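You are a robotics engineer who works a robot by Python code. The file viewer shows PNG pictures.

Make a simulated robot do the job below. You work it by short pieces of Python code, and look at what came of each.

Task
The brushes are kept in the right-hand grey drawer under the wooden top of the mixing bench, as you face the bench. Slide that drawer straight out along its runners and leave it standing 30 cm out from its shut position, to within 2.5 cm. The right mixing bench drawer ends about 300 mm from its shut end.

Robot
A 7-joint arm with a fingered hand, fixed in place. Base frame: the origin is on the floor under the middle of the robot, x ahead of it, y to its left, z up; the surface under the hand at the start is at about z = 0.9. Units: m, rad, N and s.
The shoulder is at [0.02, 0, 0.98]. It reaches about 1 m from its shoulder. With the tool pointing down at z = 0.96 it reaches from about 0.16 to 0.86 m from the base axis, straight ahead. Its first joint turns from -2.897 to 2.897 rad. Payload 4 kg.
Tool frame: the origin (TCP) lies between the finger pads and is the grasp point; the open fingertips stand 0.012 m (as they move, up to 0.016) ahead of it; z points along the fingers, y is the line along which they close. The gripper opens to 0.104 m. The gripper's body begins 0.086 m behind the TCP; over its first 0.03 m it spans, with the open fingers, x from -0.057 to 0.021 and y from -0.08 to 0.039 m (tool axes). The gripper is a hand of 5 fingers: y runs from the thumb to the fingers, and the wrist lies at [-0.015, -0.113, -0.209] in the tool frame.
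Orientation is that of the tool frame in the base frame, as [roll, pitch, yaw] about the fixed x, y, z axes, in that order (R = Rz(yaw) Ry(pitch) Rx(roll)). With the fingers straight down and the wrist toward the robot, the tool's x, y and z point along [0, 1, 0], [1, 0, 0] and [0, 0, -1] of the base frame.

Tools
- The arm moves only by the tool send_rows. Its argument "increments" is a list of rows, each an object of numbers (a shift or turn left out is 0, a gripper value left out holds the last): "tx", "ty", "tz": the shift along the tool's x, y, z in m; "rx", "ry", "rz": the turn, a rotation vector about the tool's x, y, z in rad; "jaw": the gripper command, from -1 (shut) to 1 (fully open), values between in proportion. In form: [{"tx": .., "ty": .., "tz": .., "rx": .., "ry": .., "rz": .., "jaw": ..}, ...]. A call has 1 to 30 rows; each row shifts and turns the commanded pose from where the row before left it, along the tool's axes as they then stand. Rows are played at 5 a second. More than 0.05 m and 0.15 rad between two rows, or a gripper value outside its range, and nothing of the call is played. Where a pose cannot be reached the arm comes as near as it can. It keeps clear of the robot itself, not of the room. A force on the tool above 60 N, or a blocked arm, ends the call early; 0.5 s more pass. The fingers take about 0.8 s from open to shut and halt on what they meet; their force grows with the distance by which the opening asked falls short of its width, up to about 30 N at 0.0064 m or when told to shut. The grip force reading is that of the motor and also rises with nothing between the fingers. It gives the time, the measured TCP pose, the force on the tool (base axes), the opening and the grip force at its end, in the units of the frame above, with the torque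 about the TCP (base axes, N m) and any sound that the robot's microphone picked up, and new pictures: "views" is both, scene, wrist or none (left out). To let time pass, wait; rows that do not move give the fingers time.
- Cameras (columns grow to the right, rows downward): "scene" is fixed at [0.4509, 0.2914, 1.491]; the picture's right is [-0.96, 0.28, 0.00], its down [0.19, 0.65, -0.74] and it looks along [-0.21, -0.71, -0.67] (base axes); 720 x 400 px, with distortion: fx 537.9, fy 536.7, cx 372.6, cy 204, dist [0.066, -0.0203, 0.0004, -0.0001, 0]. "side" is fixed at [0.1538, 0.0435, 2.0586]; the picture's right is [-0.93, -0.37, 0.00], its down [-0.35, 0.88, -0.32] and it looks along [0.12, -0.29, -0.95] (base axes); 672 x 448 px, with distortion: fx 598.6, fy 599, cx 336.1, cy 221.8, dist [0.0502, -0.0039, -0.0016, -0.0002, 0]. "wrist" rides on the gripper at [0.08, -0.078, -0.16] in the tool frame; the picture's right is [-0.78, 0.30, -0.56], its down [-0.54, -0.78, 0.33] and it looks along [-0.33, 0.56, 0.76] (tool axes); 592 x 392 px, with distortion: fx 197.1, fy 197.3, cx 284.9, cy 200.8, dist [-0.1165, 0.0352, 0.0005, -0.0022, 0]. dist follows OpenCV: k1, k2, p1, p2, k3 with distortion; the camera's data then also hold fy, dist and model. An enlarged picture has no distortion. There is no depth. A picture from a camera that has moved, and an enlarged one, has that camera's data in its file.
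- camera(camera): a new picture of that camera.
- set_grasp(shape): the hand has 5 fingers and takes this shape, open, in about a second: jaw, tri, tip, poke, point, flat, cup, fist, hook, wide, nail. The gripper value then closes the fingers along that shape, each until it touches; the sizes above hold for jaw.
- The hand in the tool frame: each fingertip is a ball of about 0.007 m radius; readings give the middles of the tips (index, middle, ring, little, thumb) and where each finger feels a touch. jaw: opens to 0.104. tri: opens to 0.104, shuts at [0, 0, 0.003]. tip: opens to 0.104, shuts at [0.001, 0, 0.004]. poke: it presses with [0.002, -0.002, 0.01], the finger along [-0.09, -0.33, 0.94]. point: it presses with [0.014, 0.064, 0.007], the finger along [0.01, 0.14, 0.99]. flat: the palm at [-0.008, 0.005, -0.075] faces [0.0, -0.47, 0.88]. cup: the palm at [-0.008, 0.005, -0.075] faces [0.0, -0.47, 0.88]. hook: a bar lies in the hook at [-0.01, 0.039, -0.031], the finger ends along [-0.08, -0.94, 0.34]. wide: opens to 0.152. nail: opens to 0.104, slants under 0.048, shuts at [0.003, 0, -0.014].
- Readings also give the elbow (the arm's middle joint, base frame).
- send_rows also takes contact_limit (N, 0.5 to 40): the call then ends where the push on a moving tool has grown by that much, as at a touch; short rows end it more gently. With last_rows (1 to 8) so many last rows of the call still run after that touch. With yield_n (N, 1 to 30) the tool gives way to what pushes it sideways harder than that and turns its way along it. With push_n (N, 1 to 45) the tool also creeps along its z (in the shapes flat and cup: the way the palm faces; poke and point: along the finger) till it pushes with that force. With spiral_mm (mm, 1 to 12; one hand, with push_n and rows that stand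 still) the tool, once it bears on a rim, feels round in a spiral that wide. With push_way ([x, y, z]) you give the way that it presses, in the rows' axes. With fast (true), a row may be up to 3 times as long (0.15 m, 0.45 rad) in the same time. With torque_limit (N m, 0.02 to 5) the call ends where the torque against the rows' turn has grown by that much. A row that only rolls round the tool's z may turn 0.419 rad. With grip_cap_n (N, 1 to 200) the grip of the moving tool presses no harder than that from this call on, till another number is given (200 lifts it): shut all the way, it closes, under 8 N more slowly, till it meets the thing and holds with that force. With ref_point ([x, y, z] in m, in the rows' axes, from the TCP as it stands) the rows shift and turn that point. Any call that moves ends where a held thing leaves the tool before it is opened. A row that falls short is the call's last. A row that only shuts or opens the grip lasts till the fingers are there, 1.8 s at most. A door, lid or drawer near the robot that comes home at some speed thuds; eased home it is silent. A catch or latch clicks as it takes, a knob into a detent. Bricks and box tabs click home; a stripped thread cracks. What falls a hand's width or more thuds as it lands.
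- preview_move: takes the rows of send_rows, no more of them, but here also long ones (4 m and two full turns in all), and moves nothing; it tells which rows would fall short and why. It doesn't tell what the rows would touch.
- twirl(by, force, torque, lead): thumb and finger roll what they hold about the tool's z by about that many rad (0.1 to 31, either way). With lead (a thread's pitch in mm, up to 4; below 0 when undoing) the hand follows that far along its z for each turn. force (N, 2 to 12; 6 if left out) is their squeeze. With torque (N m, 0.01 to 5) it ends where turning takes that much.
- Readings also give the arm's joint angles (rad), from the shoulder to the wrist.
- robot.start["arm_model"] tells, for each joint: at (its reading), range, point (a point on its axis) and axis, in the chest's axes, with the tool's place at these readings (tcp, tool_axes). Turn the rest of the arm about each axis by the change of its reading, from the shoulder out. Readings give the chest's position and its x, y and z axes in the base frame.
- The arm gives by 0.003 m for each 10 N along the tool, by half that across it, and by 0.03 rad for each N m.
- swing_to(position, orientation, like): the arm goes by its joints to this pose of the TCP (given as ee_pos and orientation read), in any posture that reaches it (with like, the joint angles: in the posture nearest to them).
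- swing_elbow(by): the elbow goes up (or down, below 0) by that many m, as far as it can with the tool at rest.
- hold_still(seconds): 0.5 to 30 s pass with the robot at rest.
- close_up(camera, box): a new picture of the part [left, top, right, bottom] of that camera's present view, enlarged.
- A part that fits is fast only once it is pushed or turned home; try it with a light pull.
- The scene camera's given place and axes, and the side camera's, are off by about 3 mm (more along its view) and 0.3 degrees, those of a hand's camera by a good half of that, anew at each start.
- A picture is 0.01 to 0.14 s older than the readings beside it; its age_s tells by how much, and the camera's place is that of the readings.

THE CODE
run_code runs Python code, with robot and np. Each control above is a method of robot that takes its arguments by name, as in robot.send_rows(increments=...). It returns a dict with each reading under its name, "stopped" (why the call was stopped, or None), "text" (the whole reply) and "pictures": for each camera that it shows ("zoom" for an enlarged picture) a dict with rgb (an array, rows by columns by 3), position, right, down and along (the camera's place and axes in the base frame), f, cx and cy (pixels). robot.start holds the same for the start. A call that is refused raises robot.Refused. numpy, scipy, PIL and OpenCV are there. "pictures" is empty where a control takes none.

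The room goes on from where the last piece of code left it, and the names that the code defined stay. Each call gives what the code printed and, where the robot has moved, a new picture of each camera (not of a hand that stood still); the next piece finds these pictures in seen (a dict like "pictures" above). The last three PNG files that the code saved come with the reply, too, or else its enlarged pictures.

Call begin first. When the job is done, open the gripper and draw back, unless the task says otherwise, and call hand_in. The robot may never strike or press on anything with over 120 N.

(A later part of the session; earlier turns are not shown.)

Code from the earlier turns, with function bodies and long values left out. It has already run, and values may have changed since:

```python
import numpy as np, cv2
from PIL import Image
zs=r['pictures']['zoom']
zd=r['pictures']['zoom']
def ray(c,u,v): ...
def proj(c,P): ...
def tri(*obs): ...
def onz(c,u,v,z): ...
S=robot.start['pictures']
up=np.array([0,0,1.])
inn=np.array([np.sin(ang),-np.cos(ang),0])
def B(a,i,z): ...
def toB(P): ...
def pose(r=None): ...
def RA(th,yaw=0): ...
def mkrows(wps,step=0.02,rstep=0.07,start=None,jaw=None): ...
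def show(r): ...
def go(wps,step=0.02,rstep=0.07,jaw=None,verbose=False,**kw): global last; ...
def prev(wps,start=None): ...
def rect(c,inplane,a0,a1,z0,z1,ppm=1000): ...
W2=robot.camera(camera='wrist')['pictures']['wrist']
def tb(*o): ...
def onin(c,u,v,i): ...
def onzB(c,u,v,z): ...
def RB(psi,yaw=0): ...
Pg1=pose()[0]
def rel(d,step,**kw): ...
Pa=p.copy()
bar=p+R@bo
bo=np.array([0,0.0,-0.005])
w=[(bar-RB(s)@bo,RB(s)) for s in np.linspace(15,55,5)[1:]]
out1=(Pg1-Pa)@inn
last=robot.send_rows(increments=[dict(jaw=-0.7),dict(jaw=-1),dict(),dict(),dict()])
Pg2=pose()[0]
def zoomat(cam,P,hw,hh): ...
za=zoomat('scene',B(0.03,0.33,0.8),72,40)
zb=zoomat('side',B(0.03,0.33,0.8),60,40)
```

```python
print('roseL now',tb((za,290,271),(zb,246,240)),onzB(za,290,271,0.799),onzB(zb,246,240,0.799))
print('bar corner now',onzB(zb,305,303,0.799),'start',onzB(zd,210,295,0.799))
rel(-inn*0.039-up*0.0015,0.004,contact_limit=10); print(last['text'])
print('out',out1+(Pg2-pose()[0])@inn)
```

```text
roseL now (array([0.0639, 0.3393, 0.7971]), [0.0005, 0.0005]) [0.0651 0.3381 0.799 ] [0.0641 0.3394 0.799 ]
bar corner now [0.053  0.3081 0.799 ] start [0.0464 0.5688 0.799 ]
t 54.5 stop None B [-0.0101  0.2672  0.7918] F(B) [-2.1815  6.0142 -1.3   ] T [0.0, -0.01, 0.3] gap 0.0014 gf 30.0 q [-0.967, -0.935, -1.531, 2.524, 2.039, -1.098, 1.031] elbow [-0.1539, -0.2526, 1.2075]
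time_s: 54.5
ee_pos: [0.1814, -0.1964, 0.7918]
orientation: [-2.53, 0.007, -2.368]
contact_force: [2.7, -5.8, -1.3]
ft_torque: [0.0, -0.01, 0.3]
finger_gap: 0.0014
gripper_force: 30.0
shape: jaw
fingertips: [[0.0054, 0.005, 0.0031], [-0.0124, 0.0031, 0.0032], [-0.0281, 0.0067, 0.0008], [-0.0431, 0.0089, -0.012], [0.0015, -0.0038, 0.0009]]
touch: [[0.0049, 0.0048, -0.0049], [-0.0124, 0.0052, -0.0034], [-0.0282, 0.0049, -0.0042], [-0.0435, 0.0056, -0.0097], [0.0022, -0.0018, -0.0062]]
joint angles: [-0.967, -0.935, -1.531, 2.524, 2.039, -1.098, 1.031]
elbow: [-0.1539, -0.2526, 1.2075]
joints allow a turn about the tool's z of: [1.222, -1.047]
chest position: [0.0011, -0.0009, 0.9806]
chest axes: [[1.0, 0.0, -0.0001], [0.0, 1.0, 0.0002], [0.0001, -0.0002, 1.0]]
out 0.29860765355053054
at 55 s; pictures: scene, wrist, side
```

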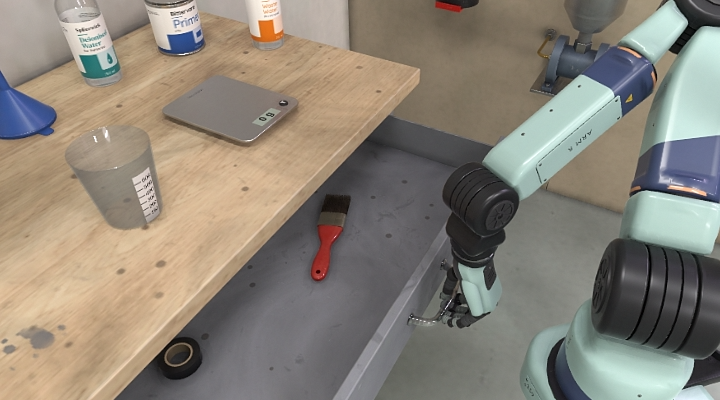

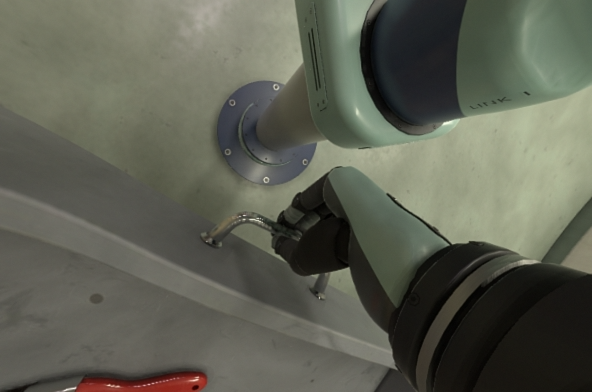

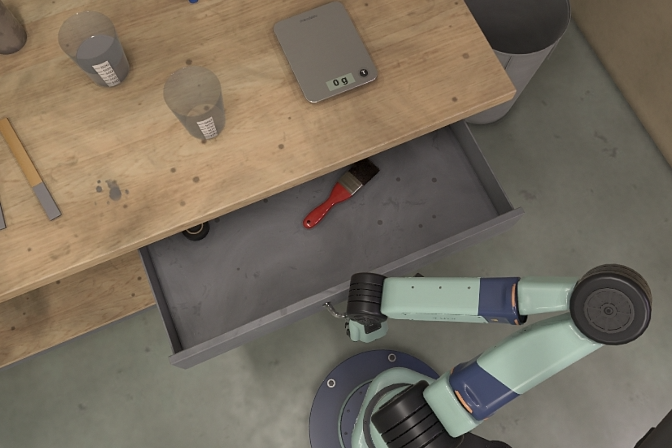

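```python
last=robot.send_rows(increments=[dict(jaw=-0.5),dict(),dict(),dict()]); show(last)
p,R=pose()
w=[(p-R[:,2]*0.035,R),(p-R[:,2]*0.035+up*0.04,R)]
prev(w+[(p-R[:,2]*0.035+up*0.2+inn*0.02,R)])
go(w,step=0.005,contact_limit=4)
if not last['stopped']:
    rel(up*0.16+inn*0.02,0.015)
    last=robot.send_rows(increments=[dict(jaw=1),dict(),dict(),dict(),dict()]); show(last)
print(last['text'])
```

```text
t 56.7 stop None B [-0.0101  0.267   0.7918] F(B) [-0.0698  0.4951 -0.4   ] T [-0.02, 0.02, 0.02] gap 0.0252 gf 0.0 q [-0.967, -0.934, -1.532, 2.524, 2.039, -1.096, 1.031] elbow [-0.1539, -0.2526, 1.2075]
every row is in reach
fingertips at the last pose, as now bent (base frame): [[0.165, -0.189, 1.008], [0.177, -0.177, 1.008], [0.187, -0.163, 1.011], [0.191, -0.147, 1.02], [0.192, -0.209, 1.033]]
t 60.6 stop None B [-0.0108  0.2433  0.8619] F(B) [0.0002 0.1414 0.1   ] T [-0.02, 0.0, -0.03] gap 0.0252 gf 0.0 q [-0.744, -0.941, -1.136, 2.512, 2.307, -1.306, 0.949] elbow [-0.2044, -0.2081, 1.2029]
t 63.3 stop None B [-0.0126  0.2638  1.022 ] F(B) [-0.8483  0.1429 -0.5   ] T [0.02, 0.0, 0.02] gap 0.0252 gf 0.0 q [-0.7, -0.901, -0.787, 2.164, 2.58, -1.7, 0.874] elbow [-0.2051, -0.1924, 1.2156]
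t 65.0 stop None B [-0.0126  0.2639  1.0221] F(B) [-0.1404  0.5659 -0.4   ] T [0.03, 0.01, 0.0] gap 0.1015 gf 0.1 q [-0.698, -0.901, -0.787, 2.164, 2.58, -1.698, 0.874] elbow [-0.2051, -0.1924, 1.2156]
time_s: 65.0
ee_pos: [0.1774, -0.1958, 1.0221]
orientation: [-2.531, 0.007, -2.375]
contact_force: [0.3, -0.5, -0.4]
mean force: [-0.11, 0.0, -0.01]
ft_torque: [0.03, 0.01, 0.0]
finger_gap: 0.1015
gripper_force: 0.1
shape: jaw
fingertips: [[0.0059, 0.0576, 0.0028], [-0.0105, 0.058, 0.004], [-0.0288, 0.06, 0.0001], [-0.0431, 0.0568, -0.0195], [-0.0002, -0.0602, 0.0024]]
joint angles: [-0.698, -0.901, -0.787, 2.164, 2.58, -1.698, 0.874]
elbow: [-0.2051, -0.1924, 1.2156]
joints allow a turn about the tool's z of: [0.873, -2.269]
chest position: [0.001, -0.0008, 0.9806]
chest axes: [[1.0, 0.0, 0.0], [0.0, 1.0, 0.0], [0.0, 0.0, 1.0]]
at 65 s; pictures: scene, wrist, side
```

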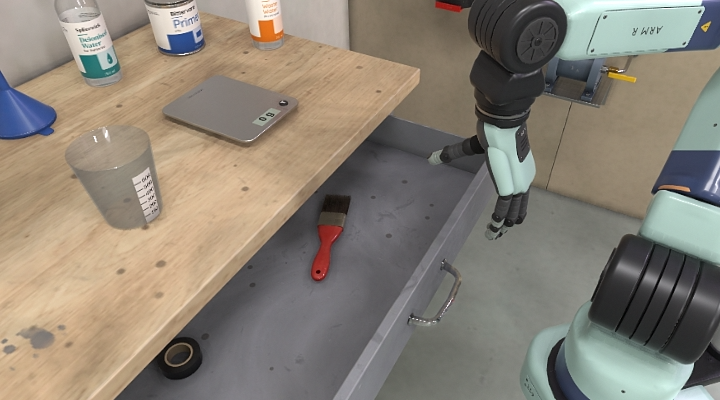

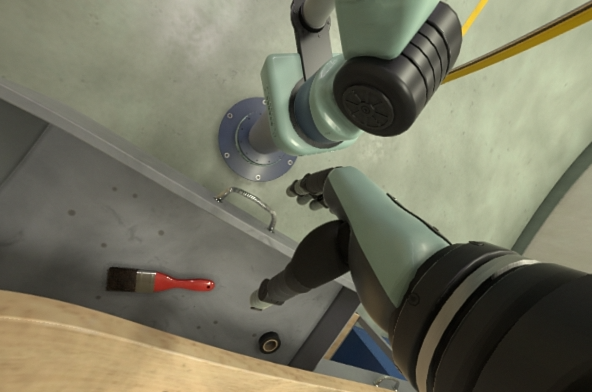

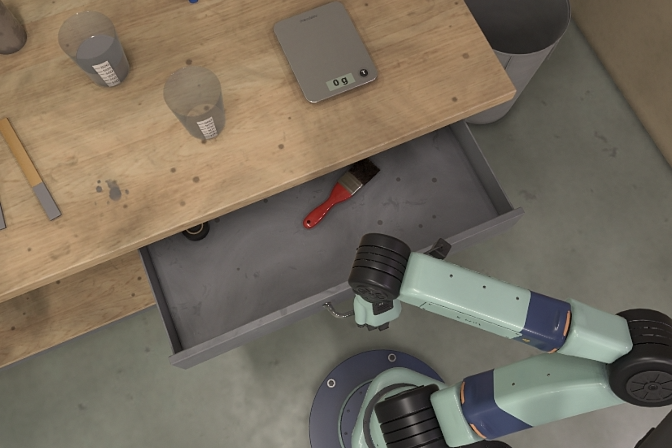

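```python
last=robot.hold_still(seconds=4)
za=zoomat('scene',B(0.0,0.29,0.8),72,45); zb=zoomat('side',B(0.02,0.29,0.8),60,40)
Image.fromarray(za['rgb']).save('a.png'); Image.fromarray(zb['rgb']).save('b.png')
print(proj(za,B(0.064,0.299,0.798)),proj(zb,B(0.064,0.299,0.798)))
# left drawer's plane compared with the right one's at the start (same picture)
Image.fromarray(rect(W2,0.60,0.9,0.1,0.88,0.68,1500)).save('c.png')
```

```text
[262.0494 324.6633] [220.7238 252.978 ]
at 69 s; pictures: scene, wrist, side, a.png, b.png, c.png
```

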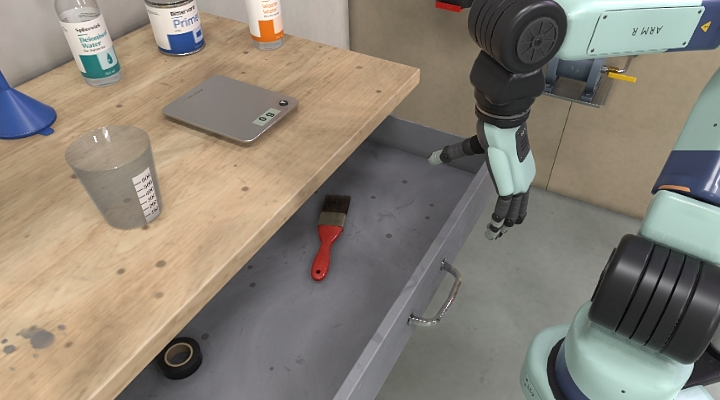

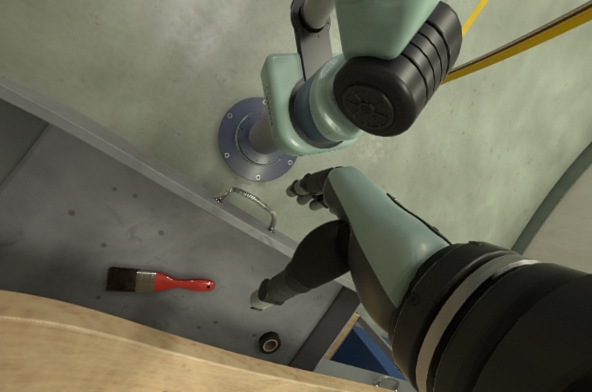

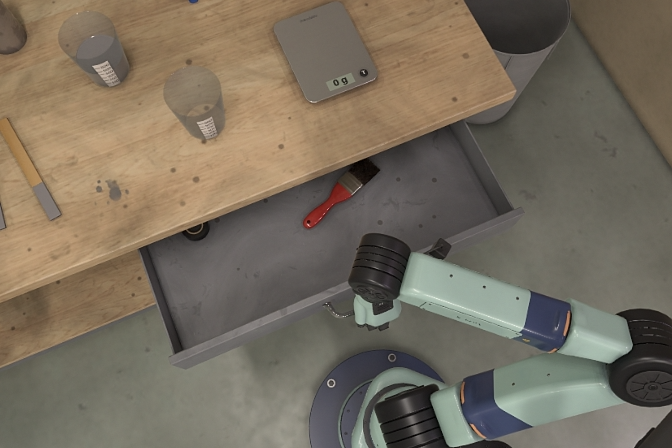

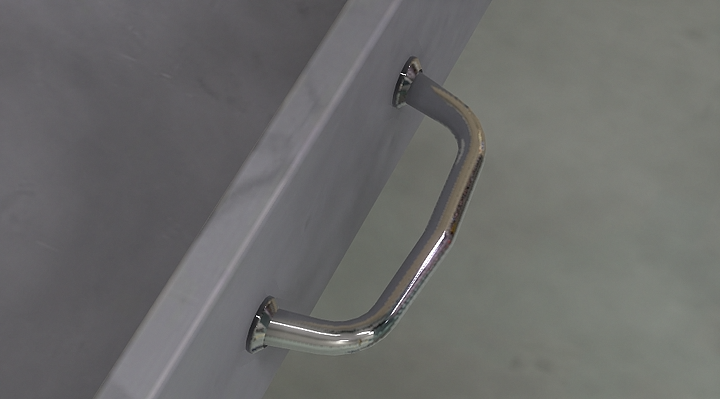

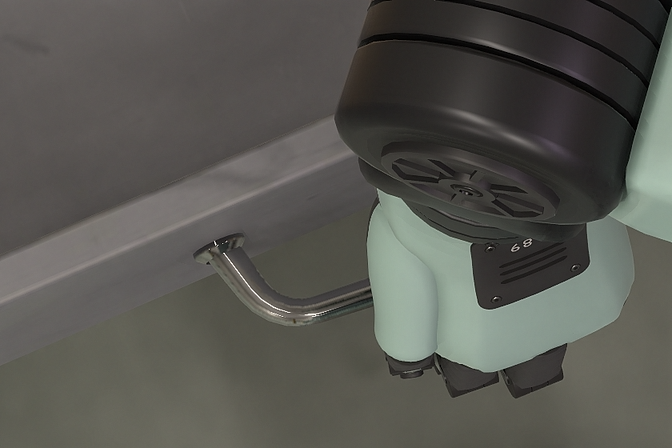

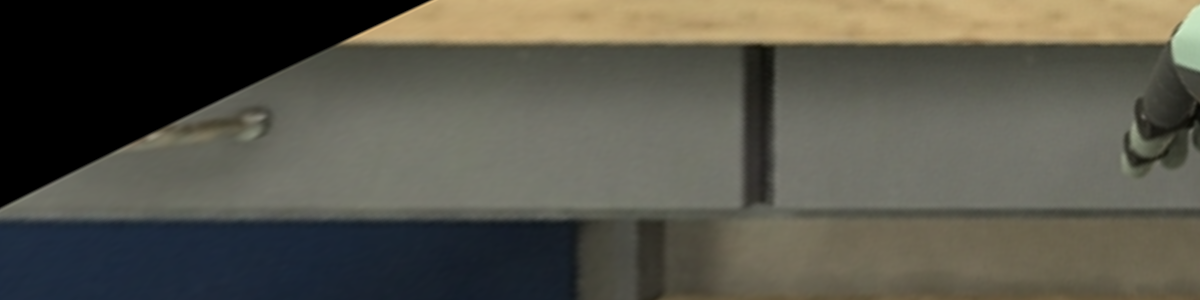

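Request:
hand_in()

```text
Handed in.
```

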